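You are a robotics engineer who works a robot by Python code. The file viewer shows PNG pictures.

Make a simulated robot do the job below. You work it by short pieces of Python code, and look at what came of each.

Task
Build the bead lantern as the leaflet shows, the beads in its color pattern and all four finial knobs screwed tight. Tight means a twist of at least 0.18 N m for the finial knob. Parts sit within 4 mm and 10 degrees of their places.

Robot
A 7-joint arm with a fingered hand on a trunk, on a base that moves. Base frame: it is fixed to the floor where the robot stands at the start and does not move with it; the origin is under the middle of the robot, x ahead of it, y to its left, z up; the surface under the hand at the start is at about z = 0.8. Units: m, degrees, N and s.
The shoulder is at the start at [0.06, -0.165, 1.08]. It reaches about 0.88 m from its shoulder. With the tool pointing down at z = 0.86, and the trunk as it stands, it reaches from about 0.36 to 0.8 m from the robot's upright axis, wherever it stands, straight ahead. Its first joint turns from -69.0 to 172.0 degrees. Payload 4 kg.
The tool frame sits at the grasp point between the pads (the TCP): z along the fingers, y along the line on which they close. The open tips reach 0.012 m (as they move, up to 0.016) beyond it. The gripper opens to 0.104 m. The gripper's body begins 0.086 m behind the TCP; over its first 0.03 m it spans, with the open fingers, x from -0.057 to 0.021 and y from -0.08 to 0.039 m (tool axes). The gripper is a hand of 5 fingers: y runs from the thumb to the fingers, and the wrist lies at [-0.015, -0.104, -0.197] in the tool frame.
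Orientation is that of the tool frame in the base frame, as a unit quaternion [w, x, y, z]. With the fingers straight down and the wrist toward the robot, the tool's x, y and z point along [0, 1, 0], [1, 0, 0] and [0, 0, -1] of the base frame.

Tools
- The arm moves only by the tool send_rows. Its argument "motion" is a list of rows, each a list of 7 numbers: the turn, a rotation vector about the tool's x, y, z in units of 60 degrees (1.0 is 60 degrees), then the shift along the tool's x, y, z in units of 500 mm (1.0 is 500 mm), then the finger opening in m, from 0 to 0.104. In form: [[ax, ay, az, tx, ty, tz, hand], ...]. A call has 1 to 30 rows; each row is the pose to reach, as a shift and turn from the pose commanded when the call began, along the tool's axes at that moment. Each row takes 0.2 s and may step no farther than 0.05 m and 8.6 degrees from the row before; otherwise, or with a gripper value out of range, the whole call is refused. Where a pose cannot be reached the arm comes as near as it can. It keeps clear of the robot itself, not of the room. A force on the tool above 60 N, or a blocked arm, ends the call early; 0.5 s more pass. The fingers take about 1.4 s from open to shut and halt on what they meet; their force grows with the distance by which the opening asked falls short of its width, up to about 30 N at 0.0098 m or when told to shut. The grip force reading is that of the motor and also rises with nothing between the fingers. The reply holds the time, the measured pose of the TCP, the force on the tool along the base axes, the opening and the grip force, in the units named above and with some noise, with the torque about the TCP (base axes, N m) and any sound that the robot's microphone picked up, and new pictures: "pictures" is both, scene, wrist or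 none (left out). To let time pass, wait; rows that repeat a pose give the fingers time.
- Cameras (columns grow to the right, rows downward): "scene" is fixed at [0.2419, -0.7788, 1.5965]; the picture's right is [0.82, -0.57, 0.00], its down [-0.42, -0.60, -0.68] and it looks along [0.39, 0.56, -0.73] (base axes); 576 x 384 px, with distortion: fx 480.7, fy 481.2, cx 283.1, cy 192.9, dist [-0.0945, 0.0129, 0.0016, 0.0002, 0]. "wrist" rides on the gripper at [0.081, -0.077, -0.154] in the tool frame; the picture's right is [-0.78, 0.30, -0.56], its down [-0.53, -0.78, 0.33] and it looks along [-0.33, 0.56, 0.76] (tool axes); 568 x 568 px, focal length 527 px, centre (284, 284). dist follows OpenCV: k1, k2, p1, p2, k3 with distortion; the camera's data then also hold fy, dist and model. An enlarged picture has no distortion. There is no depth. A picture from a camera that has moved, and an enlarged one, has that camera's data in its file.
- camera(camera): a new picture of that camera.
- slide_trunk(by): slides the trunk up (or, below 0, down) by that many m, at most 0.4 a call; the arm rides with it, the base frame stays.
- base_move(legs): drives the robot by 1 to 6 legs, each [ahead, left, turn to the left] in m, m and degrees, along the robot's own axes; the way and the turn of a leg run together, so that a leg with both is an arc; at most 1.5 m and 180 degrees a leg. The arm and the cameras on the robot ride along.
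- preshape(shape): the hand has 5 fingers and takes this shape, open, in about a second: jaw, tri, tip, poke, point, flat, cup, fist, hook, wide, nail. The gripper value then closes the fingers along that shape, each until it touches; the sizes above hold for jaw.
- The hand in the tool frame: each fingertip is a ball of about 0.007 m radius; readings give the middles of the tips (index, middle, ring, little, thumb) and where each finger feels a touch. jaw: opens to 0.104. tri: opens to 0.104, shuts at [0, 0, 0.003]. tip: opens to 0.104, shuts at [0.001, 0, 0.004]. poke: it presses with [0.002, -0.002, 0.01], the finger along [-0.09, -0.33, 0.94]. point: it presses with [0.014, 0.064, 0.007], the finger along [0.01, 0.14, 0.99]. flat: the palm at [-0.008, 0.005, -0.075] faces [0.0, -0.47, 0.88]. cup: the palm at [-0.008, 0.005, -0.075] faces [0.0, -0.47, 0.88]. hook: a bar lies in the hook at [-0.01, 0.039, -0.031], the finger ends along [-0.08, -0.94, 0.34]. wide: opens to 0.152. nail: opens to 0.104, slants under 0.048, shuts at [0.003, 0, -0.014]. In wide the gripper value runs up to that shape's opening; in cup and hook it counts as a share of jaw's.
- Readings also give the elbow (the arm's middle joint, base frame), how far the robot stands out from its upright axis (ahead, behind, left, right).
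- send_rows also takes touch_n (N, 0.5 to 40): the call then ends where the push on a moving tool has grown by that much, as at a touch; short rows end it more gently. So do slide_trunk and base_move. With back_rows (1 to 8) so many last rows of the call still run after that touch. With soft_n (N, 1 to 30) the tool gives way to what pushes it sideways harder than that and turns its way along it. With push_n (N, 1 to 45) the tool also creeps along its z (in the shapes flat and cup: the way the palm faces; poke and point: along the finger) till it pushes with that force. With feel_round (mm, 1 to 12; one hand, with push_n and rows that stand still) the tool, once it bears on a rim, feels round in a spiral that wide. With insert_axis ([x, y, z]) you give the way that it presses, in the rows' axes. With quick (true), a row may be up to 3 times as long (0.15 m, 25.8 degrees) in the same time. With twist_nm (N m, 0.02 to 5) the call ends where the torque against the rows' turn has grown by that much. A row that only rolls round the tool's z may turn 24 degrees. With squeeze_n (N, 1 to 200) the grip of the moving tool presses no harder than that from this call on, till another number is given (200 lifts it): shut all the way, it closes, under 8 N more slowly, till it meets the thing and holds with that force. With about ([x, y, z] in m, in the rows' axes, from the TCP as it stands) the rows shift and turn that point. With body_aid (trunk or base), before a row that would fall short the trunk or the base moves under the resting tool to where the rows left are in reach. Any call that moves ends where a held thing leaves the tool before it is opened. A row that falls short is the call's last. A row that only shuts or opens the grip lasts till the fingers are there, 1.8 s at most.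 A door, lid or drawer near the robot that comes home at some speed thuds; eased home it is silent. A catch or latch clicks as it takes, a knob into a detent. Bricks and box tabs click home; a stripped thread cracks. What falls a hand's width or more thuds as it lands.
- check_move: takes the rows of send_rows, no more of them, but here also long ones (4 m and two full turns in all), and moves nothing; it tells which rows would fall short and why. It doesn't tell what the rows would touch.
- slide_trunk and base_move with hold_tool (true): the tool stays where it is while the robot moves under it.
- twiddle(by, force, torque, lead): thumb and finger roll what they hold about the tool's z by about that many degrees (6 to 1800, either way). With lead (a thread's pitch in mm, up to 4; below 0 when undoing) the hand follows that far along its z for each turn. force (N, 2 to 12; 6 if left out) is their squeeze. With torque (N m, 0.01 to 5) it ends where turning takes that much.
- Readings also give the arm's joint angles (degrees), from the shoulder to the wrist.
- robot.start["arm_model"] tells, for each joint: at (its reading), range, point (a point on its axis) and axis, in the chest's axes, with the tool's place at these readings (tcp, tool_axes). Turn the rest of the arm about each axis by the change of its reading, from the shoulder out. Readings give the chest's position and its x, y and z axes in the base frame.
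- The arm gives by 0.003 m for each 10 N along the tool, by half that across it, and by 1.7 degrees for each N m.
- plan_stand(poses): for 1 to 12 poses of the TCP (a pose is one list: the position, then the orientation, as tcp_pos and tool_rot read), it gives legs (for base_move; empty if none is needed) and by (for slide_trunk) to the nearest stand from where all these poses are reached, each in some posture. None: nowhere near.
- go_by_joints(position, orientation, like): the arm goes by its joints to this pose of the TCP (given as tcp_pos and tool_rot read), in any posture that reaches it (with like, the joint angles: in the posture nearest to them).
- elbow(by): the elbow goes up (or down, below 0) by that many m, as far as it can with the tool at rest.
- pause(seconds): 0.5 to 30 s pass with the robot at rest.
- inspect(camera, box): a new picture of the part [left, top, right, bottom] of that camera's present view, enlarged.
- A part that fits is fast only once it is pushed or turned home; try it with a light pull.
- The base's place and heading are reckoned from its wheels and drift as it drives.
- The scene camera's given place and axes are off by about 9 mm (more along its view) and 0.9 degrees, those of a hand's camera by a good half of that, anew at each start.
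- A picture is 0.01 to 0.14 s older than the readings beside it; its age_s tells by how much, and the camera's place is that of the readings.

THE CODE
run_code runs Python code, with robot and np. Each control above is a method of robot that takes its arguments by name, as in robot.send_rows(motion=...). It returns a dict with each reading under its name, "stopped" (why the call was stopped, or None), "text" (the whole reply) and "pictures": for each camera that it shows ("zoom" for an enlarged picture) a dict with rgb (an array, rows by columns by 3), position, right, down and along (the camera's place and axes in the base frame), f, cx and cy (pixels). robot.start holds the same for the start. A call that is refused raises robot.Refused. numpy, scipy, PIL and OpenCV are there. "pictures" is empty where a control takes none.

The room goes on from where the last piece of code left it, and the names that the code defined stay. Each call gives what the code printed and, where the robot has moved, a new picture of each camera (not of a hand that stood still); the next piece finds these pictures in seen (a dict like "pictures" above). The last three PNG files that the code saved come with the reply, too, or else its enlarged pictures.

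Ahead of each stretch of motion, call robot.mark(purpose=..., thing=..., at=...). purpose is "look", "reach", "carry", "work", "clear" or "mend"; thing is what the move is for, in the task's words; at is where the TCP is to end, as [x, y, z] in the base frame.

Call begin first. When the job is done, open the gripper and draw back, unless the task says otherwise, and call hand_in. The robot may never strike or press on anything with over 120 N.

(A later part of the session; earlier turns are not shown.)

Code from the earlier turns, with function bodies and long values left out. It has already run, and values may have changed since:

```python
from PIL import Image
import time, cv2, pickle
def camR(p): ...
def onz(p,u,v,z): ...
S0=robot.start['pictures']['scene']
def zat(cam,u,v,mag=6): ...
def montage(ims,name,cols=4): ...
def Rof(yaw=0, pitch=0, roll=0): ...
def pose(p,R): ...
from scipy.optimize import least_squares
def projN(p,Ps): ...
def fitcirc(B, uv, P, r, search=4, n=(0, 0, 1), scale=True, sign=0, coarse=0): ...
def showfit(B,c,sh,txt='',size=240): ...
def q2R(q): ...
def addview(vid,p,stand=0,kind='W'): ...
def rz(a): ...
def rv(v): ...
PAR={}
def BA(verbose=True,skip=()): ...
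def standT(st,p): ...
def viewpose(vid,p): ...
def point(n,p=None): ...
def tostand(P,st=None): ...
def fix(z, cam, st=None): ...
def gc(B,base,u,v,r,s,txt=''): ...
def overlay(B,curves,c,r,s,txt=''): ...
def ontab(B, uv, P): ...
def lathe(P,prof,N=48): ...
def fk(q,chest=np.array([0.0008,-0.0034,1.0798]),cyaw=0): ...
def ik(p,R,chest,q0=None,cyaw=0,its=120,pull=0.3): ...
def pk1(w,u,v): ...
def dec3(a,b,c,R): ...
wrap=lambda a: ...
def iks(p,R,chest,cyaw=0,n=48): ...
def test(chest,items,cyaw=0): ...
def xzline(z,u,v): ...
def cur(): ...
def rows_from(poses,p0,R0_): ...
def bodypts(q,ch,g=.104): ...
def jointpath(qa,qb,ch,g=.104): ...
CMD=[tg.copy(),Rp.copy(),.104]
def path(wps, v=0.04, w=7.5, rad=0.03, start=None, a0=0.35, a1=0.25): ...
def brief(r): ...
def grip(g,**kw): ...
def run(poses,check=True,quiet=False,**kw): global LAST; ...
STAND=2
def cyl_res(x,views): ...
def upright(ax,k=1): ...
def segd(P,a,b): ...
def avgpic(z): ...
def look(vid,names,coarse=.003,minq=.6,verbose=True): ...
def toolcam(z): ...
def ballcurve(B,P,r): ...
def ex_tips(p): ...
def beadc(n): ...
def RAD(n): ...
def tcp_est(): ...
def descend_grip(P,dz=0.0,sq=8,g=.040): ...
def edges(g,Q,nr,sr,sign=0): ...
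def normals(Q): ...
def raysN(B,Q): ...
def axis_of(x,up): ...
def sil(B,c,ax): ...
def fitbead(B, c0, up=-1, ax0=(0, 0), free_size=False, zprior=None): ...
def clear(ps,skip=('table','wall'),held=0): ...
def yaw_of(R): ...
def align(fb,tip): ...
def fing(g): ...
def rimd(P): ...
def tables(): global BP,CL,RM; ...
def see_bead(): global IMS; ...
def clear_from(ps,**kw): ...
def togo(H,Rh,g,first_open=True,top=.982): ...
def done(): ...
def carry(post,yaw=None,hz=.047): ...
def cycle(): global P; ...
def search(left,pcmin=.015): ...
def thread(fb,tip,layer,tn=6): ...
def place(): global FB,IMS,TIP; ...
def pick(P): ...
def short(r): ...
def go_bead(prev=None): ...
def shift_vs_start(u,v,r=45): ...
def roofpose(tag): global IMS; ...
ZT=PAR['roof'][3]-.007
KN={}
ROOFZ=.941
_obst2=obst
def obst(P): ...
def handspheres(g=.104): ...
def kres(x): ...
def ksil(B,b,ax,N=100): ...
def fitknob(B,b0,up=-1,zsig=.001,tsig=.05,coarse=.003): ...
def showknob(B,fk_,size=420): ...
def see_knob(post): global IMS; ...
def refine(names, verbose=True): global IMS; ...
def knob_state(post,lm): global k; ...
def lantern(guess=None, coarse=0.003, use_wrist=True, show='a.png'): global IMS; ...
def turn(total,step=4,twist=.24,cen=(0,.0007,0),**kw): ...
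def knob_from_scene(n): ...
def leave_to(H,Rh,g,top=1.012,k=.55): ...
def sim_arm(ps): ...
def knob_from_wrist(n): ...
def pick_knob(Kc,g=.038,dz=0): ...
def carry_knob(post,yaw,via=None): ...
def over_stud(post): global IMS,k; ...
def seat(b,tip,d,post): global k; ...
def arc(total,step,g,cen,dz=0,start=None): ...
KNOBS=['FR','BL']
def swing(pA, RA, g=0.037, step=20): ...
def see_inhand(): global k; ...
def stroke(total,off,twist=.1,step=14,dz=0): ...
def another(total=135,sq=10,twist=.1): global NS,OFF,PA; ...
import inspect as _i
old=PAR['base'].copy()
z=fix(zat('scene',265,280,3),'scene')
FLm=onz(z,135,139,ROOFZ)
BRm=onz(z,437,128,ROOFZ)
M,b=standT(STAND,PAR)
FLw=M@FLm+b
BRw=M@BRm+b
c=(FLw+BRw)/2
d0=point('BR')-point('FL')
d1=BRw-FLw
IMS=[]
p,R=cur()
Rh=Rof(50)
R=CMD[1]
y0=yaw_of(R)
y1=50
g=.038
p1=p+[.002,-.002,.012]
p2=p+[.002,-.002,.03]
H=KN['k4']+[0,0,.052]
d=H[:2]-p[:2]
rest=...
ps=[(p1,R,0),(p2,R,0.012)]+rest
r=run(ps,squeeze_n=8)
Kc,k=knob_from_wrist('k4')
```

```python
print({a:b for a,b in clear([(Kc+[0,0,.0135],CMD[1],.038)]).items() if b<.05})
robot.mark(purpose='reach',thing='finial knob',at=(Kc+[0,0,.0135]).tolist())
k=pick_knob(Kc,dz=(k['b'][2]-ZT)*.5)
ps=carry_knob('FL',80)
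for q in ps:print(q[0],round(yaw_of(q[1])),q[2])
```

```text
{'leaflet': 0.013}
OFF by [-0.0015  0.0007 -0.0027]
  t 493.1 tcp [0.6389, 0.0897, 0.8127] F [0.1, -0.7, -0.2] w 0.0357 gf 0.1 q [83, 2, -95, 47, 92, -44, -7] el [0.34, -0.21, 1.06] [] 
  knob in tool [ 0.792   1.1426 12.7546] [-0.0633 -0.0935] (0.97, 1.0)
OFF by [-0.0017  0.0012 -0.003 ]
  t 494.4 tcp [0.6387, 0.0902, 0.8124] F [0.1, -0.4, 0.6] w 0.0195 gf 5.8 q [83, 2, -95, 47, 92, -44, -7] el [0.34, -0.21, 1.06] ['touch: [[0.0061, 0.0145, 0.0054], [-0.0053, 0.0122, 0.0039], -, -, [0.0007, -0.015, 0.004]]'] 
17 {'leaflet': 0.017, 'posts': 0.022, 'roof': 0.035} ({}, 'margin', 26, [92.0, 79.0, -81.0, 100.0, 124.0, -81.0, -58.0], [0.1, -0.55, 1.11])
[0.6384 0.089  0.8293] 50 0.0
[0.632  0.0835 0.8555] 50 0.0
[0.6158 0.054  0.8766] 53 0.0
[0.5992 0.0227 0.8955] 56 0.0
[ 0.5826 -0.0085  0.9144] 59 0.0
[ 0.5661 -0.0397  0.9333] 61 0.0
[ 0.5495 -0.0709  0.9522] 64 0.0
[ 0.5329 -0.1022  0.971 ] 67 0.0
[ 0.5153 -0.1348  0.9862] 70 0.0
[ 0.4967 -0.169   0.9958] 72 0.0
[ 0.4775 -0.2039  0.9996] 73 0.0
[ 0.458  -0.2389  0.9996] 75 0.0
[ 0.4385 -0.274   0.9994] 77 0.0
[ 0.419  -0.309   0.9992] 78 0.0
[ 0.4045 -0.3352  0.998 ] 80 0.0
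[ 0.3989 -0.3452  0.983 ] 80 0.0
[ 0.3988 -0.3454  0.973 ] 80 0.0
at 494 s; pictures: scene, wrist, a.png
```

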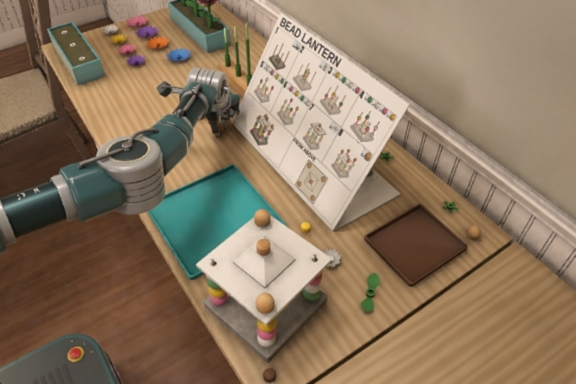

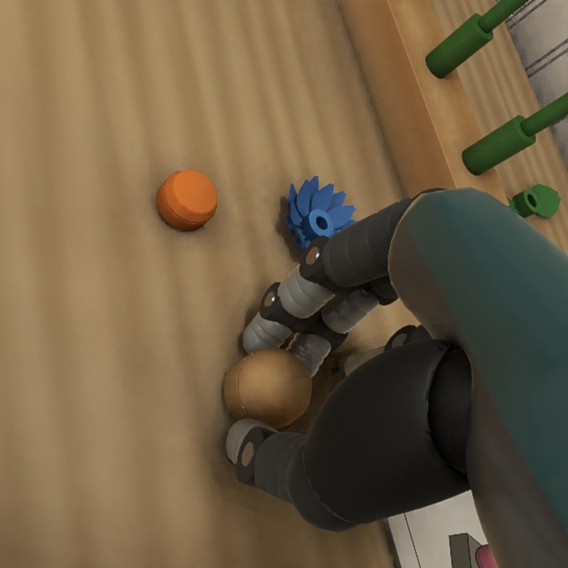

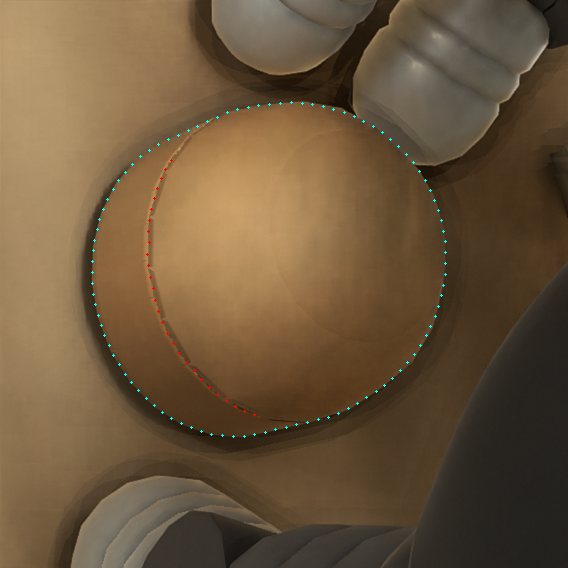

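```python
tipFL=tostand(point('FL'))
for ys,ye in((80,-55),(100,-60),(110,-70),(120,-60),(130,-50)):
    ps=carry_knob('FL',ys)
    P0=tipFL+[0,0,.003];st=[(P0,Rof(ys),.037)]+arc(ys-ye,14,.037,np.zeros(3),start=(P0,Rof(ys)))
    sv=list(CMD);CMD[:]=list(st[0]);c={a:b for a,b in clear(st).items() if b<.03};CMD[:]=sv
    print(ys,ye,c,sim_arm(ps+st))
    print('   ',robot.check_move(motion=rows_from(ps[1::2]+st[:1]+st[1::2]+st[-1:],CMD[0],CMD[1]))['text'][:200])
```

```text
17 {'leaflet': 0.017, 'posts': 0.022, 'roof': 0.035} ({}, 'margin', 26, [92.0, 79.0, -81.0, 100.0, 124.0, -81.0, -58.0], [0.1, -0.55, 1.11])
80 -55 {'posts': 0.013, 'stack': 0.014, 'roof': 0.003, 'handle': 0.008} ({}, 'margin', 5, [93.0, 70.0, -84.0, 128.0, 61.0, -110.0, 106.0], [0.15, -0.53, 1.11])
    every row is in reach
fingertips at the last pose, as now bent (base frame): [[0.414, -0.354, 0.951], [0.399, -0.365, 0.952], [0.372, -0.354, 1.014], [0.363, -0.359, 1.021], [0.386, -0.33, 0.952]]
17 {'leaflet': 0.017, 'posts': 0.022, 'roof': 0.035} ({}, 'margin', 21, [89.0, 73.0, -78.0, 93.0, 127.0, -93.0, -74.0], [0.13, -0.54, 1.11])
100 -60 {'posts': 0.013, 'stack': 0.014, 'roof': 0.003, 'handle': 0.007} ({}, 'margin', 1, [90.0, 68.0, -80.0, 127.0, 61.0, -114.0, 110.0], [0.16, -0.53, 1.11])
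    every row is in reach
fingertips at the last pose, as now bent (base frame): [[0.413, -0.356, 0.951], [0.397, -0.365, 0.952], [0.372, -0.352, 1.014], [0.362, -0.356, 1.021], [0.387, -0.329, 0.952]]
17 {'leaflet': 0.017, 'posts': 0.022, 'roof': 0.035} ({}, 'margin', 15, [88.0, 70.0, -76.0, 90.0, 127.0, -99.0, -82.0], [0.15, -0.53, 1.1])
110 -70 {'posts': 0.013, 'stack': 0.014, 'roof': 0.003, 'handle': 0.007} ({}, 'margin', -5, [89.0, 65.0, -79.0, 124.0, 63.0, -120.0, 120.0], [0.18, -0.52, 1.1])
    every row is in reach
fingertips at the last pose, as now bent (base frame): [[0.411, -0.359, 0.952], [0.394, -0.365, 0.952], [0.371, -0.347, 1.014], [0.36, -0.35, 1.021], [0.39, -0.328, 0.952]]
17 {'leaflet': 0.017, 'posts': 0.022, 'roof': 0.035, 'handle': 0.038} ({}, 'margin', 9, [88.0, 67.0, -76.0, 88.0, 127.0, -105.0, -89.0], [0.17, -0.52, 1.1])
120 -60 {'posts': 0.013, 'stack': 0.014, 'roof': 0.003, 'handle': 0.007} ({}, 'margin', 0, [88.0, 68.0, -78.0, 127.0, 61.0, -115.0, 110.0], [0.16, -0.53, 1.1])
    every row is in reach
fingertips at the last pose, as now bent (base frame): [[0.413, -0.356, 0.951], [0.397, -0.365, 0.952], [0.372, -0.352, 1.014], [0.362, -0.356, 1.021], [0.387, -0.329, 0.952]]
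17 {'leaflet': 0.017, 'posts': 0.022, 'roof': 0.035, 'handle': 0.035} ({}, 'margin', 3, [88.0, 64.0, -75.0, 86.0, 126.0, -111.0, -97.0], [0.18, -0.52, 1.1])
130 -50 {'posts': 0.013, 'stack': 0.014, 'roof': 0.003, 'handle': 0.007} ({}, 'margin', 3, [88.0, 71.0, -77.0, 129.0, 60.0, -108.0, 100.0], [0.14, -0.54, 1.1])
    every row is in reach
fingertips at the last pose, as now bent (base frame): [[0.415, -0.353, 0.951], [0.401, -0.364, 0.952], [0.373, -0.356, 1.014], [0.364, -0.362, 1.021], [0.384, -0.331, 0.952]]
at 494 s; pictures: scene, wrist
```

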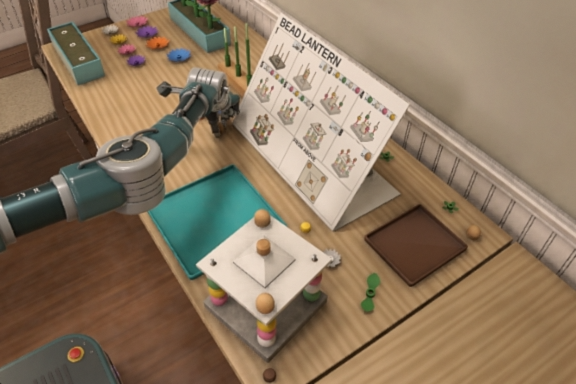

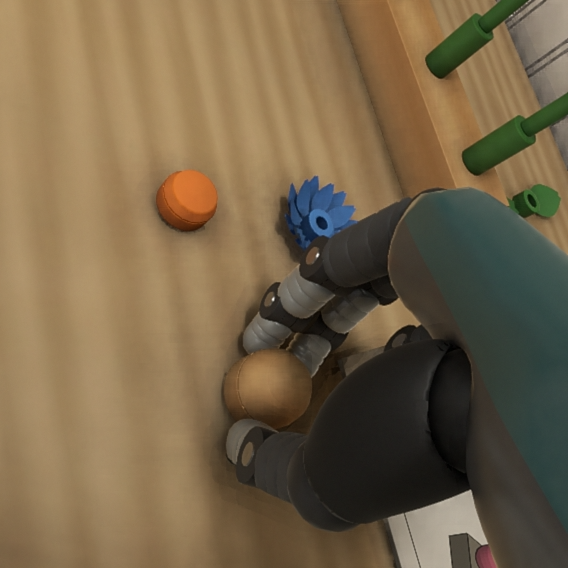

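```python
ps=carry_knob('FL',110)
robot.mark(purpose='carry',thing='finial knob',at=(tipFL+[0,0,.004]).tolist())
r=run(ps);short(r)
b,tip,ax=over_stud('FL')
```

```text
17 {'leaflet': 0.017, 'posts': 0.022, 'roof': 0.035} ({}, 'margin', 15, [88.0, 70.0, -76.0, 90.0, 127.0, -99.0, -82.0], [0.15, -0.53, 1.1])
t 498.4 tcp [0.3979, -0.3461, 0.9743] F [0.7, -0.9, 0.8] M [0.01, -0.02, 0.0] w 0.0169 gf 8.2 q [80.8, 67.8, -65.8, 89.4, 123.9, -102.6, -80.4] stopped: None
    touch: [[0.0073, 0.0135, 0.0056], [-0.0064, 0.0133, 0.0043], -, -, [0.0015, -0.013, 0.0034]]
    joints allow a turn about the tool's z of: [240.0, -90.0]
  t 498.4 tcp [0.3979, -0.3461, 0.9743] F [0.7, -0.9, 0.8] w 0.0169 gf 8.2 q [81, 68, -66, 89, 124, -103, -80] el [0.15, -0.52, 1.09] ['touch: [[0.0073, 0.0135, 0.0056], [-0.0064, 0.0133, 0.0043], -, -, [0.0015, -0.013, 0.0034]]'] 
lantern moved mm [-3.8232 -1.6372] deg 13.64 step [-0.0119 -0.0422] [('scene', 'BR')] [0. 0.]
  in tool [-0.2075  0.9169 13.0485] (0.84, 0.8518518518518519) bottom - tip [-2.2119 -0.105   9.6798] tilt [-2.0973 -0.6456]
at 498 s; pictures: scene, wrist, b.png, a.png
```

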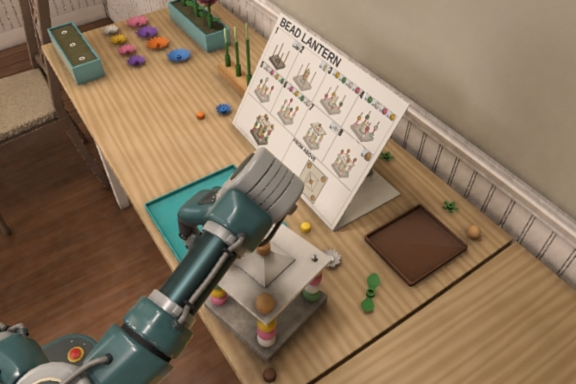

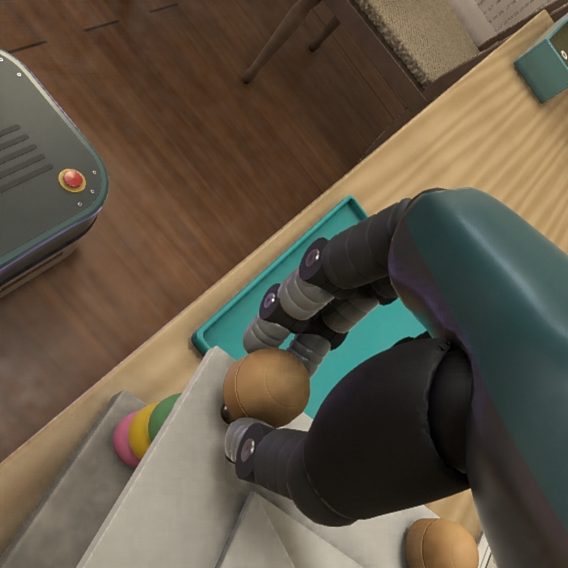

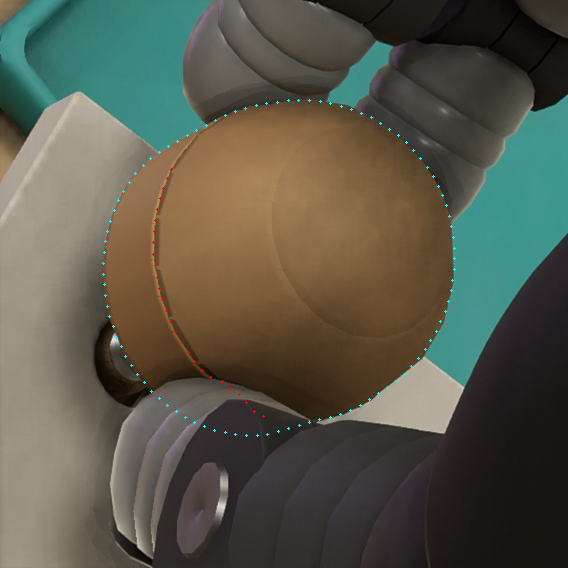

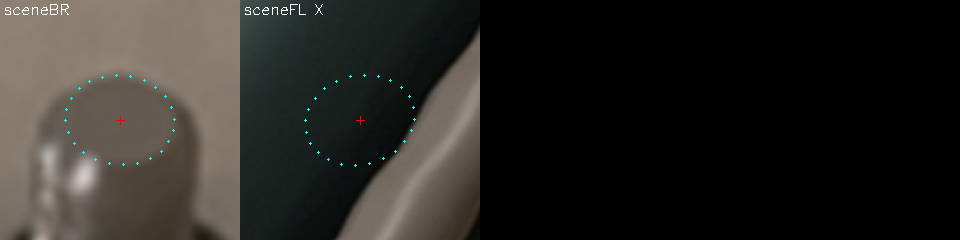

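```python
z=fix(avgpic(zat('wrist',240,405,6)),'wrist')
im=z['rgb'].copy();th=np.linspace(0,2*np.pi,48)
def ring(c,r):return np.c_[c[0]+r*np.cos(th),c[1]+r*np.sin(th),np.full(48,c[2])]
for c,r_,col in((np.r_[tip[:2],ROOFZ],.0049,(0,255,255)),(np.r_[tip[:2],ROOFZ],.0025,(255,0,0)),(tip,.002,(0,255,0))):
    for u in projN(z,ring(c,r_)):cv2.circle(im,(int(round(u[0])),int(round(u[1]))),1,col,-1)
Image.fromarray(im).save('a.png')
```

```text
at 498 s; pictures: a.png
```

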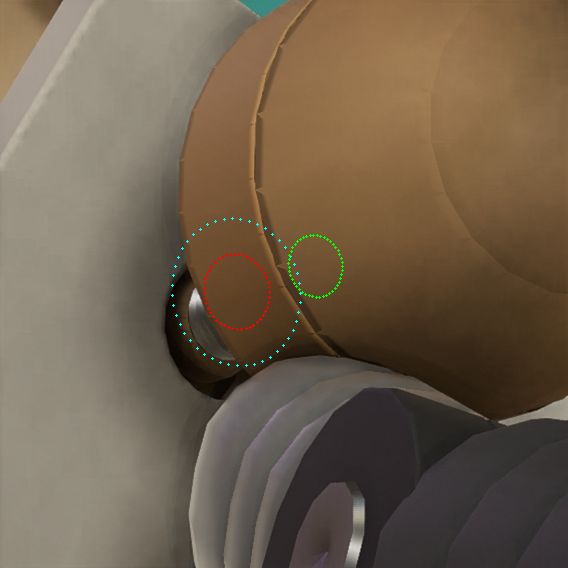

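```python
zz=fix(avgpic(robot.inspect(camera='wrist',box=[212,392,252,432])['pictures']['zoom']),'wrist')
im=(255*(zz['rgb']/255.)**.6).astype(np.uint8);Image.fromarray(im).save('a.png')
base=fix(avgpic(robot.camera(camera='wrist')['pictures']['wrist']),'wrist')
PB=np.r_[tostand(point('BL'))[:2],ROOFZ];z2=fix(avgpic(zat('wrist',440,520,4)),'wrist');kb=fitknob(z2,PB,up=1,zsig=.0001,tsig=.002,coarse=.004);print(kb['b'],(kb['b']-PB)*1000,kb['inl']);Image.fromarray(showknob(z2,kb,568)).save('b.png')
```

```text
[ 0.5129 -0.3195  0.9401] [ 1.2411 -1.17   -0.9007] (0.59, 0.8787878787878788)
at 498 s; pictures: a.png, b.png
```

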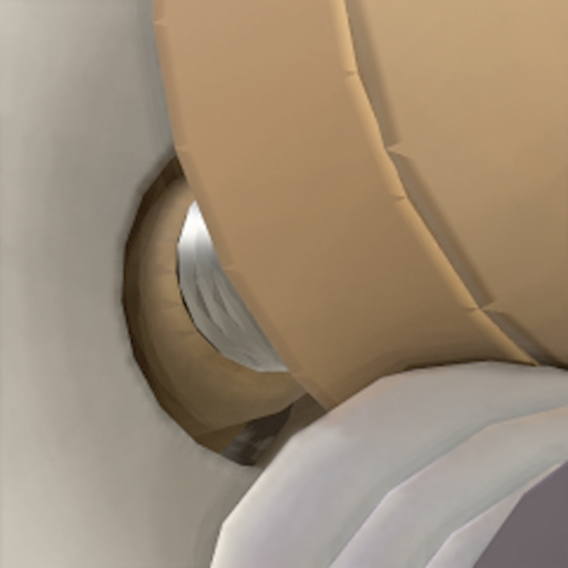

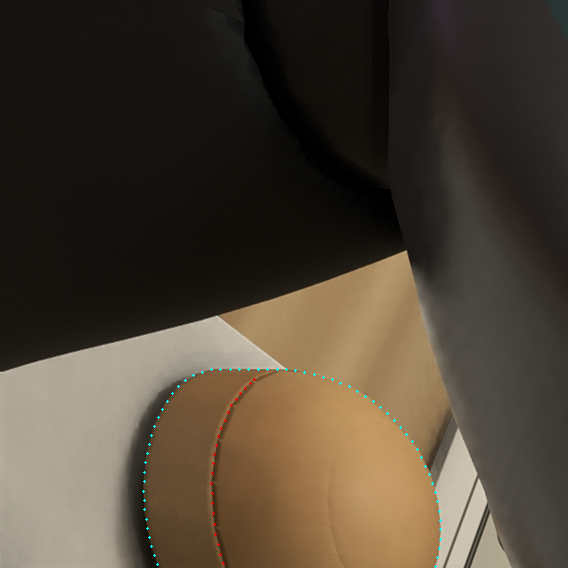

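```python
def fc(pts,z_,r=None):
    P=np.array([onz(zz,*u,z_)[:2] for u in pts])
    f=lambda x:np.linalg.norm(P-x[:2],axis=1)-(x[2] if r is None else r)
    s=least_squares(f,np.r_[tip[:2],.003],x_scale=.001);return np.round((s.x[:2]-tip[:2])*1000,2),round(s.x[2]*1000,2),np.round(s.fun*1000,2)
hole=[(176,153),(143,190),(126,250),(123,300),(135,355),(165,410),(205,448),(245,465)]
foot=[(196,202),(182,232),(178,270),(188,312),(213,345),(250,366),(285,372)]
print(fc(hole,ROOFZ),fc(hole,ROOFZ,.0049))
for z_ in(.934,.936,.938,.94):print(z_,fc(foot,z_))
# knob with the same camera pose
T=toolcam(zz);Rc=camR(zz);Rt=np.c_[T['right'],T['down'],T['along']]
kb_=zz['position']+Rc@Rt.T@(k['b']-T['position']);print('knob bottom - tip',(kb_-tip)*1000)
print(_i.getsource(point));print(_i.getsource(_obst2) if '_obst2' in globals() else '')
```

```text
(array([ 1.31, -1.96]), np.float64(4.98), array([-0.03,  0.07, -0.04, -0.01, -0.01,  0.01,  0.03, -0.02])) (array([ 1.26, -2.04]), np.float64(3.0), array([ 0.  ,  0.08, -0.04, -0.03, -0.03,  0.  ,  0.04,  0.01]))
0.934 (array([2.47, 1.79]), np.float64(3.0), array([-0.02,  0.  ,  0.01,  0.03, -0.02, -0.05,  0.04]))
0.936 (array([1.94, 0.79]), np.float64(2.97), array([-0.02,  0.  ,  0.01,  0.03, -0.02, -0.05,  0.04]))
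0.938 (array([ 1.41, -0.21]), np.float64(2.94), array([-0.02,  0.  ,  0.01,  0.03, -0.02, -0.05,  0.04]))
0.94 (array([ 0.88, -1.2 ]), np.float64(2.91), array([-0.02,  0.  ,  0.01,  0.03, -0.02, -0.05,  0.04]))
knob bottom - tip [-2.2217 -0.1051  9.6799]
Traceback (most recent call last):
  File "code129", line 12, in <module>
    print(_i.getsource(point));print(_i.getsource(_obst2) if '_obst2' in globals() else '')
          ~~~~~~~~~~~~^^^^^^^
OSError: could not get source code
at 498 s; pictures: none, as the robot has not moved
```

```python
tip=tip+[.0011,-.0012,-.0004]
robot.mark(purpose='carry',thing='finial knob',at=(tip+[0,0,.004]).tolist())
b=seat(b,tip,[.0033,-.0011],'FL')
```

```text
OFF by [-0.0021 -0.0004  0.0013]
  t 499.9 tcp [0.4, -0.3469, 0.9547] F [0.0, 1.9, 1.7] w 0.0158 gf 8.1 q [79, 68, -66, 89, 123, -101, -82] el [0.15, -0.52, 1.09] ['touch: [[0.0072, 0.0128, 0.0041], [-0.0062, 0.0129, 0.0032], -, -, [0.0009, -0.0134, 0.0033]]'] 
  in tool [ 0.0952  1.3675 12.5969] (0.79, 0.8928571428571429) bottom - tip [ 0.1392  1.7065 -8.3859] tilt [-0.1859  0.2041] [0.02, 0.01, 0.0]
at 500 s; pictures: scene, wrist, b.png
```

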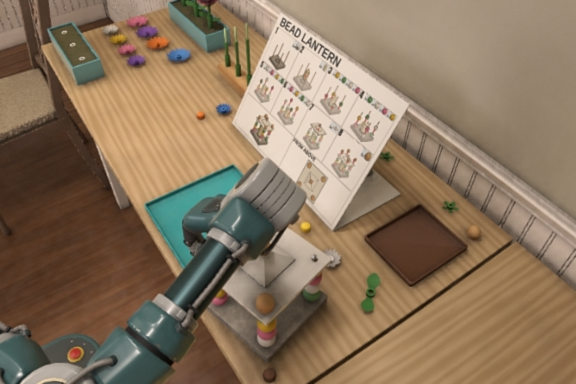

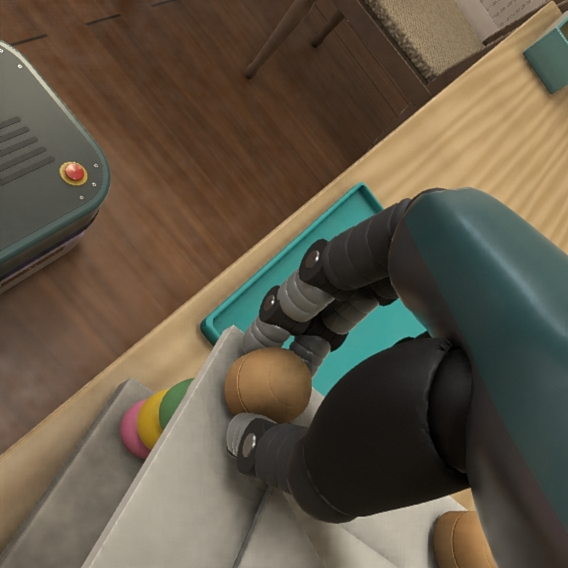

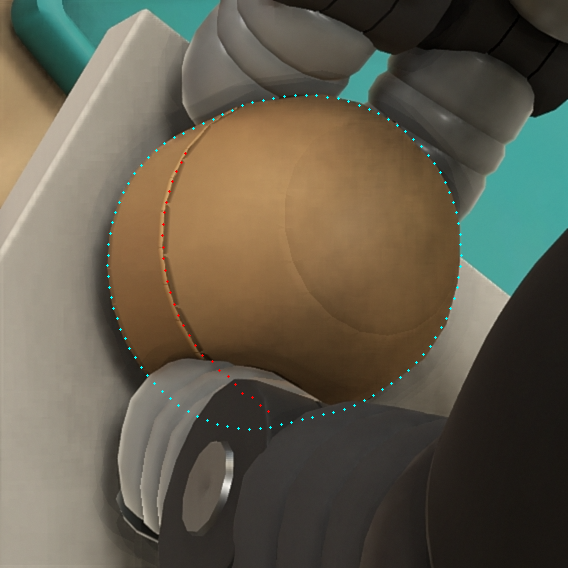

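```python
CEN=np.r_[k['b'][:2],0];KNOBS.append('FL')
robot.mark(purpose='work',thing='finial knob',at=CMD[0].tolist())
P_start=CMD[0].copy()
r=run(stroke(155,[-.001,.0002,0],dz=-.0004),twist_nm=.1);short(r);print(r['moment'])
see_inhand();bb=PAR['base'].copy();lantern(use_wrist=False)
```

```text
OFF by [-0.002  -0.0013  0.0019]
t 502.9 tcp [0.3975, -0.3454, 0.9549] F [0.8, -1.0, 2.0] M [-0.04, -0.06, 0.04] w 0.0164 gf 8.2 q [74.2, 71.2, -62.4, 129.7, 55.6, -107.7, 91.4] stopped: None
    touch: [[0.0073, 0.012, 0.0042], [-0.0068, 0.0133, 0.0049], -, -, [0.0006, -0.0133, 0.0032]]
    joints allow a turn about the tool's z of: [80.0, -250.0]
  t 502.9 tcp [0.3975, -0.3454, 0.9549] F [0.8, -1.0, 2.0] w 0.0164 gf 8.2 q [74, 71, -62, 130, 56, -108, 91] el [0.13, -0.53, 1.08] ['touch: [[0.0073, 0.012, 0.0042], [-0.0068, 0.0133, 0.0049], -, -, [0.0006, -0.0133, 0.0032]]'] 
[-0.04, -0.06, 0.04]
   in tool [-0.5821  0.7347 12.0427] bottom - tip [-1.4026  0.6325 -8.6866]
lantern moved mm [-3.8408 -1.6274] deg 13.64 step [-0.0176  0.0098] [('scene', 'BR')] [ 0. -0.]
at 503 s; pictures: scene, wrist, b.png, a.png
```

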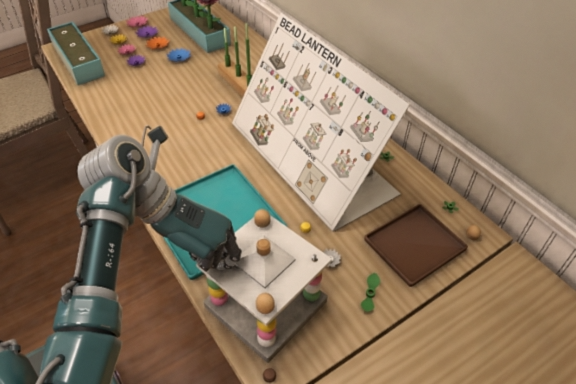

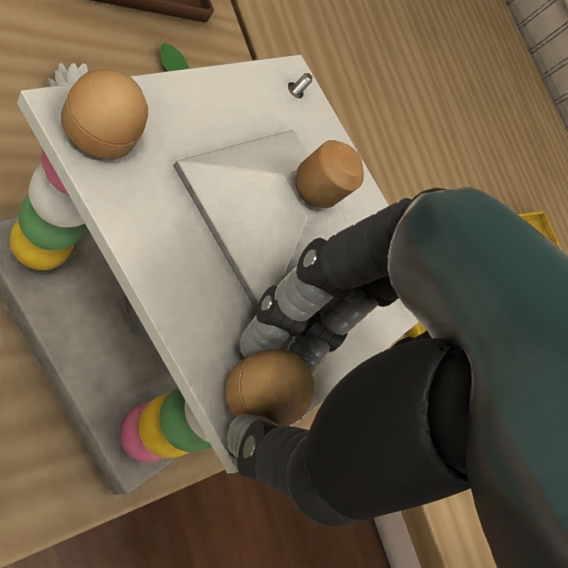

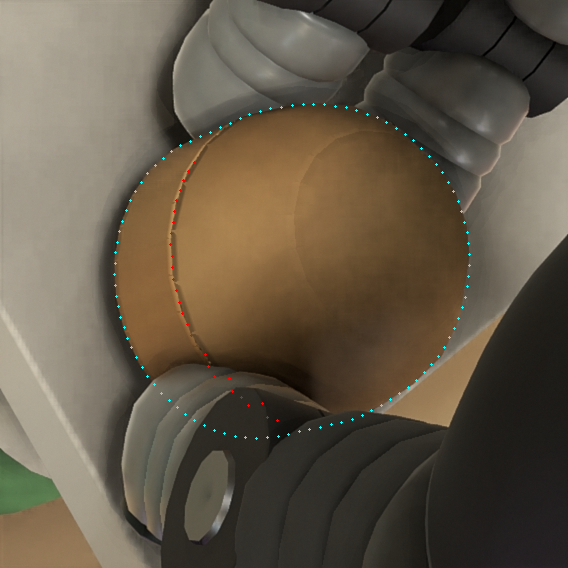

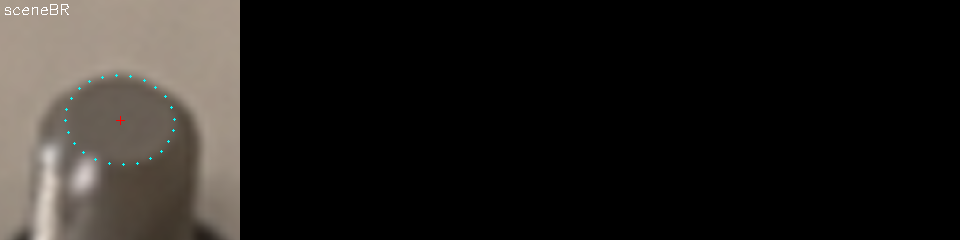

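```python
PA,RA=P_start+[-.0003,.0003,0],Rof(110);OFF=np.array([-.0008,-.0002,-.0004]);NS=1
CEN=np.array([0,.0008,0])
robot.mark(purpose='work',thing='finial knob',at=PA.tolist())
for i in range(2):
    r=another(total=155,sq=10,twist=.1);print(r['joint angles'],r['elbow'],r['tcp_pos'])
    if r['stopped'] or r['moment'][2]>.09:break
lantern(use_wrist=False)
```

```text
OFF by [-0.0026 -0.0017  0.0003]
OFF by [-0.0034 -0.0002  0.0006]
OFF by [-0.0021  0.0002 -0.0003]
stroke 2 t 511.1 F start [-0.4  1.6  0.9] F end [0.5 0.1 0. ] Mz 0.04 yaw -45 gf 7.1 None
   in tool [ 0.2015  1.0409 12.0482] bottom - tip [ -0.4786   0.6663 -10.1706]
[72.0, 70.8, -58.9, 129.7, 55.5, -108.9, 90.6] [0.1273, -0.5271, 1.0728] [0.3981, -0.3448, 0.9527]
OFF by [-0.0017  0.0015  0.0016]
OFF by [-0.0017  0.0011  0.0011]
OFF by [-0.0034 -0.0002 -0.0001]
stroke 3 t 519.2 F start [ 0.3 -0.7  0.4] F end [ 0.  -1.   1.7] Mz 0.03 yaw -45 gf 9.8 None
   in tool [ 0.3931  0.8844 12.3942] bottom - tip [ -1.0633   1.1271 -10.1759]
[68.0, 70.2, -55.3, 129.6, 54.3, -109.6, 89.9] [0.1288, -0.5271, 1.0661] [0.3968, -0.3452, 0.9529]
lantern moved mm [-3.8734 -1.5995] deg 13.64 step [-0.0326  0.0279] [('scene', 'BR')] [ 0. -0.]
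at 519 s; pictures: scene, wrist, b.png, a.png
```

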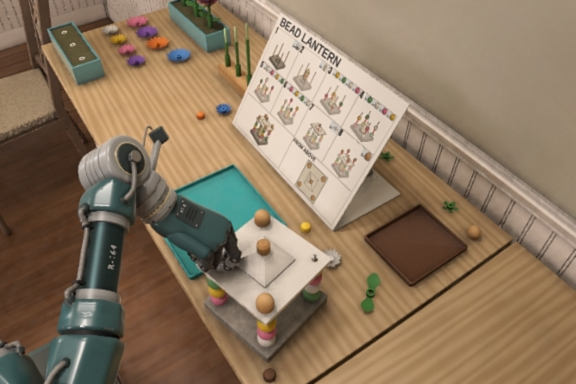

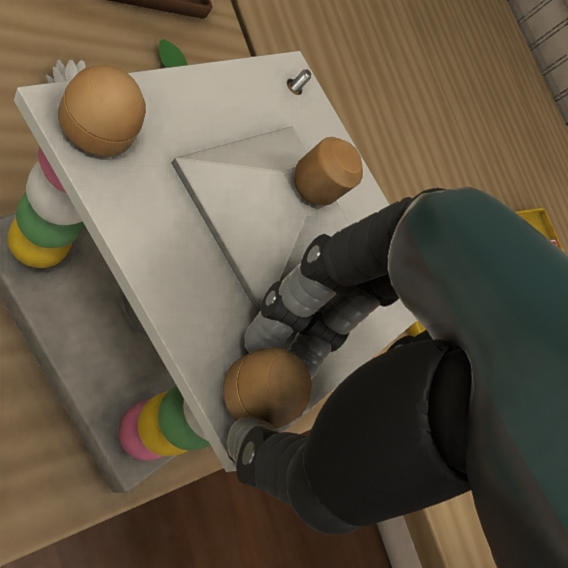

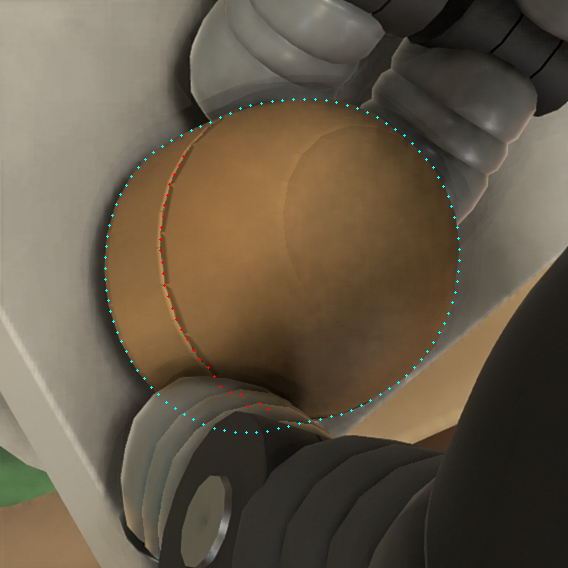

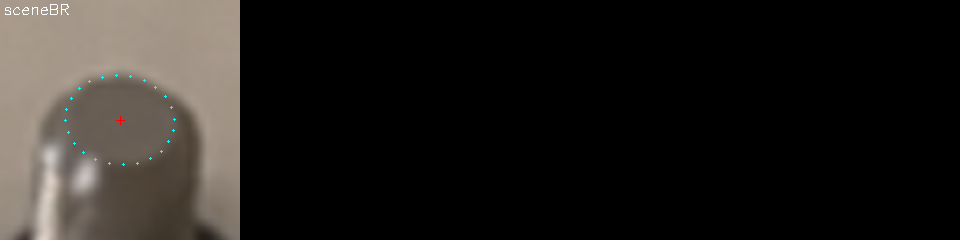

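```python
PA=PA+[0,0,.0007]
robot.mark(purpose='work',thing='finial knob',at=PA.tolist())
for i in range(3):
    r=another(total=150,sq=10,twist=.1);print(r['joint angles'],r['elbow'],r['tcp_pos'])
    if r['stopped'] or r['moment'][2]>.09:break
lantern(use_wrist=False)
```

```text
OFF by [-0.0021 -0.0013  0.0006]
stroke 4 t 527.1 F start [-0.3  0.5 -0.3] F end [ 0.5 -1.9  0.2] Mz 0.04 yaw -40 gf 9.9 None
   in tool [ 0.3402  0.6877 13.0803] bottom - tip [ -0.3345   0.4793 -10.1041]
[68.6, 72.2, -55.6, 130.4, 55.2, -105.5, 85.4] [0.1153, -0.5319, 1.0682] [0.3985, -0.3458, 0.9534]
OFF by [-0.0017  0.0011  0.0014]
OFF by [-0.0034 -0.0002  0.002 ]
stroke 5 t 535.2 F start [ 0.7  0.4 -0.1] F end [-3.8  0.   0.5] Mz 0.04 yaw -40 gf 10.3 None
   in tool [-0.1871  0.252  13.4977] bottom - tip [ -1.4618   0.569  -10.0659]
[67.2, 71.8, -54.6, 130.3, 54.3, -105.8, 85.4] [0.1191, -0.5324, 1.067] [0.3969, -0.3457, 0.9557]
OFF by [-0.0023 -0.0009  0.0001]
OFF by [-0.0019 -0.001  -0.0004]
OFF by [-0.0029  0.0007  0.0006]
stroke 6 t 543.2 F start [-0.4 -0.8 -0.7] F end [-0.4  0.5  1.1] Mz 0.01 yaw -40 gf 9.7 None
   in tool [ 0.061   1.3767 13.9405] bottom - tip [ -0.8154   1.7388 -11.213 ]
[66.3, 71.9, -53.9, 130.4, 54.4, -105.6, 85.2] [0.1163, -0.5296, 1.0695] [0.3968, -0.3448, 0.9543]
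lantern moved mm [-3.8509 -1.6175] deg 13.64 step [ 0.0225 -0.018 ] [('scene', 'BR')] [-0.  0.]
at 543 s; pictures: scene, wrist, b.png, a.png
```

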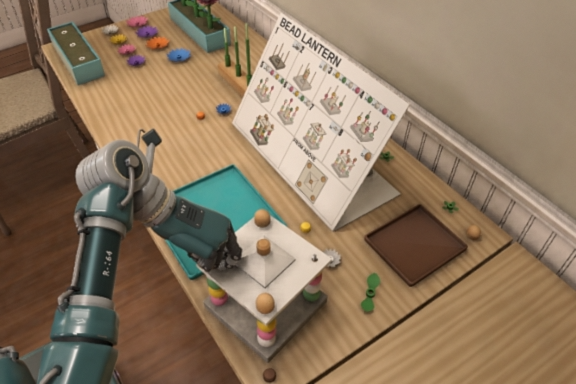

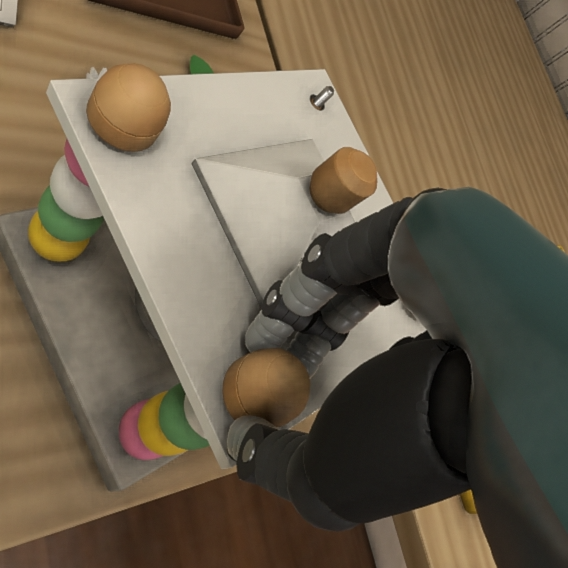

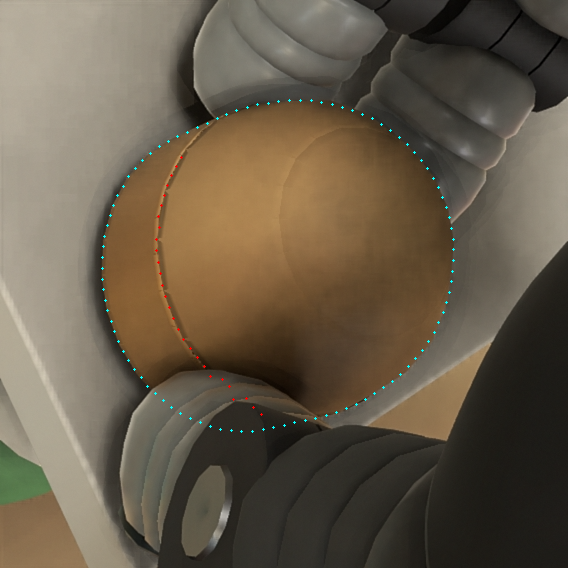

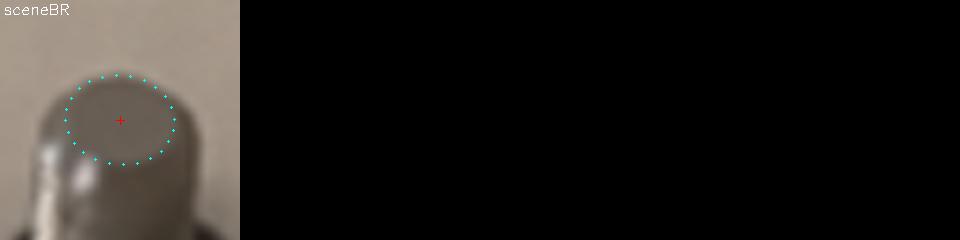

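```python
PA=PA-[0,0,.0005]
robot.mark(purpose='work',thing='finial knob',at=PA.tolist())
for i in range(3):
    r=another(total=150,sq=12 if i==0 else 15,twist=.11);print(r['joint angles'],r['elbow'],r['tcp_pos'])
    if r['stopped'] or r['moment'][2]>.085:break
short(r);print(r['fingertips'])
lantern(use_wrist=False)
```

```text
OFF by [-0.0027  0.0003  0.0011]
stroke 7 t 551.2 F start [ 0.7 -1.7  0.2] F end [-2.2  0.9  0.9] Mz 0.03 yaw -40 gf 11.8 None
   in tool [-0.1863  1.3614 13.708 ] bottom - tip [ -0.9795   0.7163 -10.9458]
[65.4, 72.2, -53.3, 130.7, 54.1, -104.9, 85.4] [0.1124, -0.5306, 1.0707] [0.3969, -0.3451, 0.9543]
OFF by [-0.002  -0.0005  0.001 ]
OFF by [-0.0023 -0.0008  0.0006]
OFF by [-0.0022  0.0001  0.0009]
stroke 8 t 558.9 F start [ 1.1 -1.2 -0.1] F end [-0.7 -3.   2.1] Mz 0.01 yaw -40 gf 14.7 None
   in tool [ 0.5305  1.5055 14.3648] bottom - tip [ -0.5554   0.9492 -11.7419]
[66.3, 71.8, -53.8, 130.5, 54.3, -106.0, 85.6] [0.1144, -0.5311, 1.0687] [0.3971, -0.3452, 0.9541]
OFF by [-0.0018 -0.0019  0.0005]
OFF by [-0.0019 -0.0008  0.0001]
stroke 9 t 567.0 F start [ 1.   2.9 -0.1] F end [-0.5 -1.1  0.7] Mz 0.05 yaw -40 gf 14.9 None
   in tool [ 1.4673  0.9175 14.468 ] bottom - tip [ -0.7266   0.3279 -12.0836]
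[67.2, 72.0, -54.2, 130.3, 55.0, -106.1, 85.1] [0.1184, -0.5319, 1.0682] [0.3973, -0.3466, 0.9533]
  t 567.0 tcp [0.3973, -0.3466, 0.9533] F [-0.5, -1.1, 0.7] w 0.0205 gf 14.9 q [67, 72, -54, 130, 55, -106, 85] el [0.12, -0.53, 1.07] ['touch: [[0.0079, 0.0131, 0.0034], [-0.0071, 0.0117, 0.0042], -, -, [0.002, -0.0135, 0.002]]'] 
[[0.01, 0.018, 0.0043], [-0.0086, 0.0152, 0.0038], [-0.0241, -0.0038, -0.0662], [-0.0374, -0.0059, -0.0706], [0.0004, -0.0183, 0.0021]]
lantern moved mm [-3.8554 -1.6102] deg 13.64 step [-0.0045  0.0073] [('scene', 'BR')] [ 0. -0.]
at 567 s; pictures: scene, wrist, b.png, a.png
```

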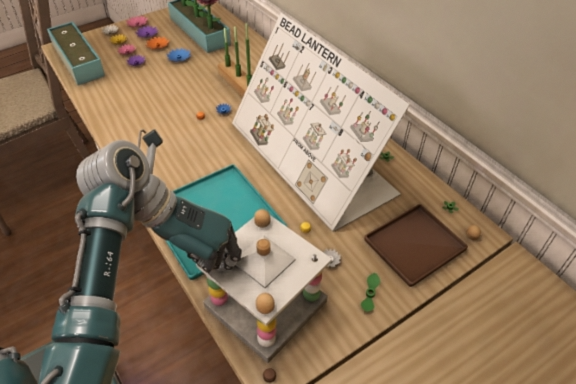

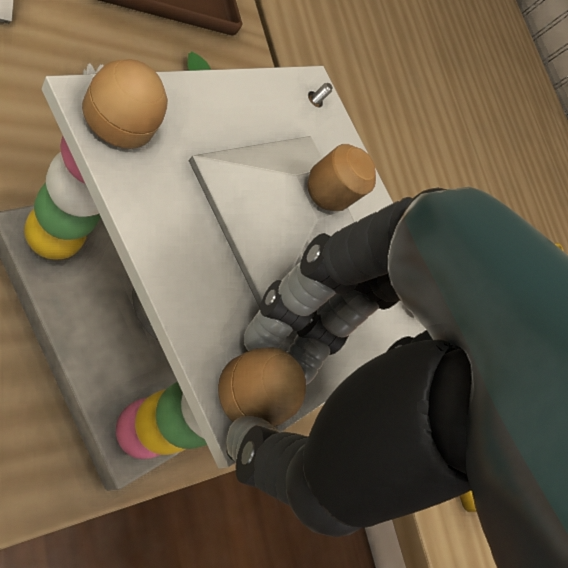

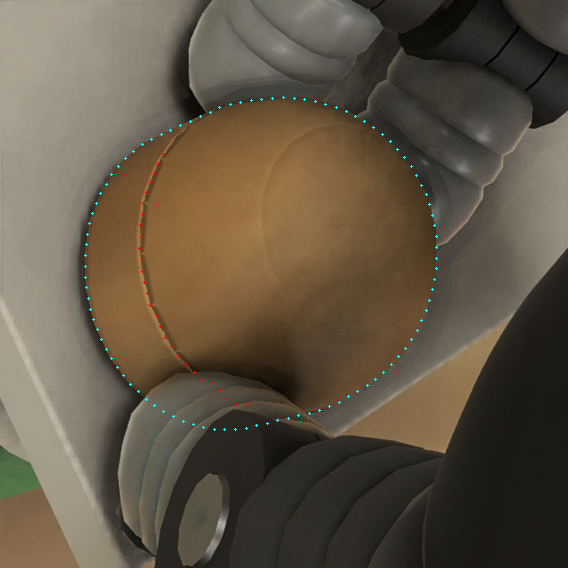

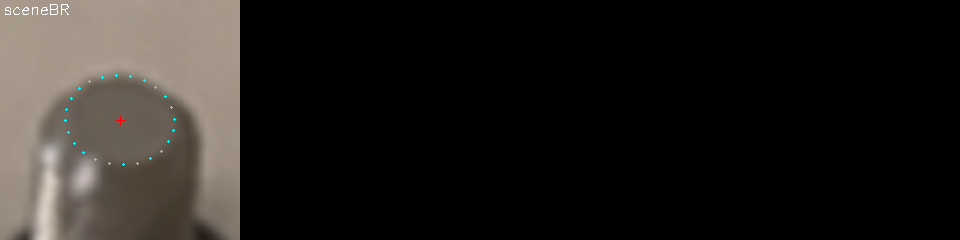

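```python
robot.mark(purpose='work',thing='finial knob',at=PA.tolist())
r=run(swing(PA,RA),quiet=True);short(r);assert not r['stopped']
see_inhand()
r=grip(0.0,squeeze_n=22,quiet=True);short(r);print(r['moment']);assert .014<r['grip_width']<.028
r=run(stroke(150,OFF,step=8),twist_nm=.13);print(r['moment'],yaw_of(q2R(r['tool_rot'])),r['fingertips'])
see_inhand();
```

```text
t 570.6 tcp [0.4015, -0.3464, 0.9539] F [0.4, 0.2, 0.1] w 0.0376 gf 0.1 q [68, 65, -51, 89, 118, -106, -80] el [0.15, -0.51, 1.05] [] 
   in tool [ 0.1416  1.4509 15.1307] bottom - tip [  0.4062   1.3481 -11.8574]
  t 572.2 tcp [0.4018, -0.3461, 0.9534] F [-0.3, 1.5, -0.1] w 0.0193 gf 22.4 q [68, 65, -51, 89, 118, -106, -80] el [0.15, -0.51, 1.05] ['touch: [[0.0077, 0.0138, 0.0036], [-0.0065, 0.0123, 0.0044], -, -, [-0.0005, -0.0127, 0.0031]]'] 
[0.04, 0.0, -0.02]
resynced
t 576.1 tcp [0.3989, -0.3469, 0.9534] F [2.5, -1.8, 0.0] M [0.04, -0.03, 0.11] w 0.0179 gf 22.3 q [59.0, 85.6, -48.5, 113.2, 104.1, -65.6, -20.5] stopped: stopped in row 10: the torque grew by the amount asked; the commanded pose is now the measured one
    touch: [[0.0061, 0.0136, 0.0042], [-0.0069, 0.0125, 0.0047], -, -, [0.0004, -0.0132, 0.0034]]
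    joints allow a turn about the tool's z of: [170.0, -160.0]
    stopped in row 10: the torque grew by the amount asked; the commanded pose is now the measured one
[0.04, -0.03, 0.11] 45.3332231244733 [[0.0083, 0.0168, 0.0038], [-0.0093, 0.0164, 0.0043], [-0.0246, -0.0036, -0.0658], [-0.0368, -0.0055, -0.0706], [0.001, -0.0171, 0.0037]]
   in tool [ 0.6772  1.1901 14.5548] bottom - tip [ -0.0784   1.0824 -12.2531]
at 576 s; pictures: scene, wrist, b.png
```

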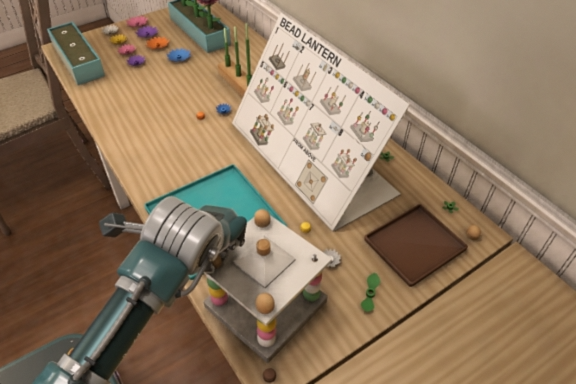

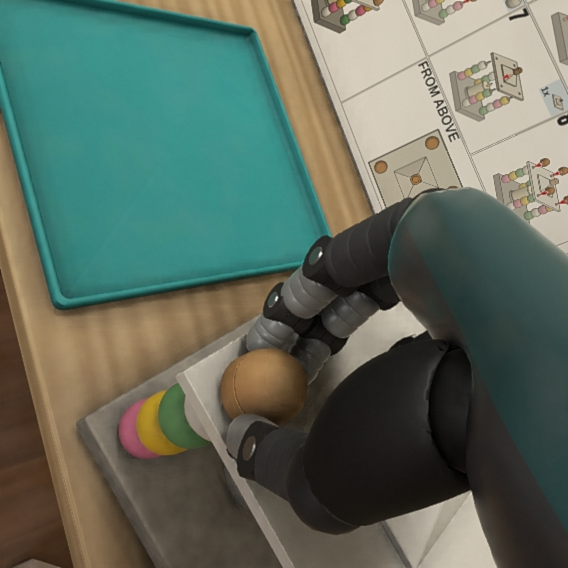

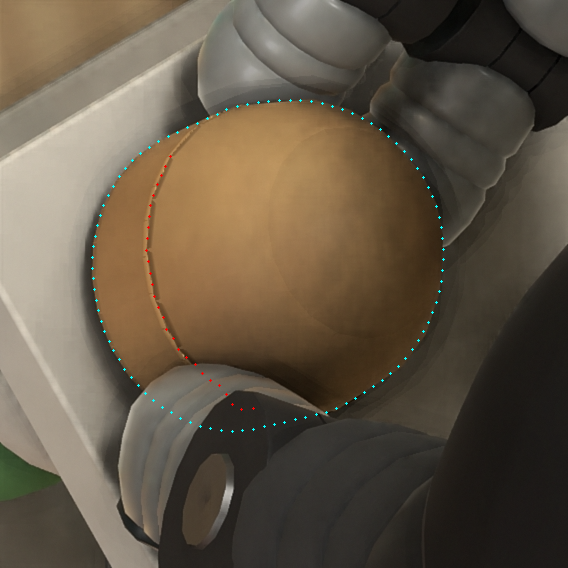

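```python
CEN=np.r_[k['b'][:2],0];CMD[2]=0
robot.mark(purpose='work',thing='finial knob',at=CMD[0].tolist())
ps=arc(32,4,0,CEN);ps=[(p+np.array([.0010,-.0004,0])*min(1,(i+1)/3),R,g) for i,(p,R,g) in enumerate(ps)]
r=run(ps,twist_nm=.15,squeeze_n=25);print(r['moment'],yaw_of(q2R(r['tool_rot'])),r['fingertips'])
see_inhand();
```

```text
t 579.5 tcp [0.3984, -0.347, 0.9531] F [-1.5, 2.2, -0.4] M [-0.01, 0.04, 0.22] w 0.0178 gf 24.6 q [58.3, 87.8, -48.2, 124.0, 80.4, -64.9, 23.7] stopped: None
    touch: [[0.0069, 0.0133, 0.0027], [-0.0065, 0.0122, 0.0056], -, -, [0.0002, -0.0133, 0.0019]]
    joints allow a turn about the tool's z of: [140.0, -190.0]
[-0.01, 0.04, 0.22] 14.21965211103791 [[0.0089, 0.0164, 0.0047], [-0.0088, 0.0164, 0.0041], [-0.0246, -0.0036, -0.0658], [-0.0368, -0.0055, -0.0706], [-0.0005, -0.0189, 0.0015]]
   in tool [ 0.9671  0.7443 14.2847] bottom - tip [ -0.7527   1.3705 -12.0614]
at 580 s; pictures: scene, wrist, b.png
```

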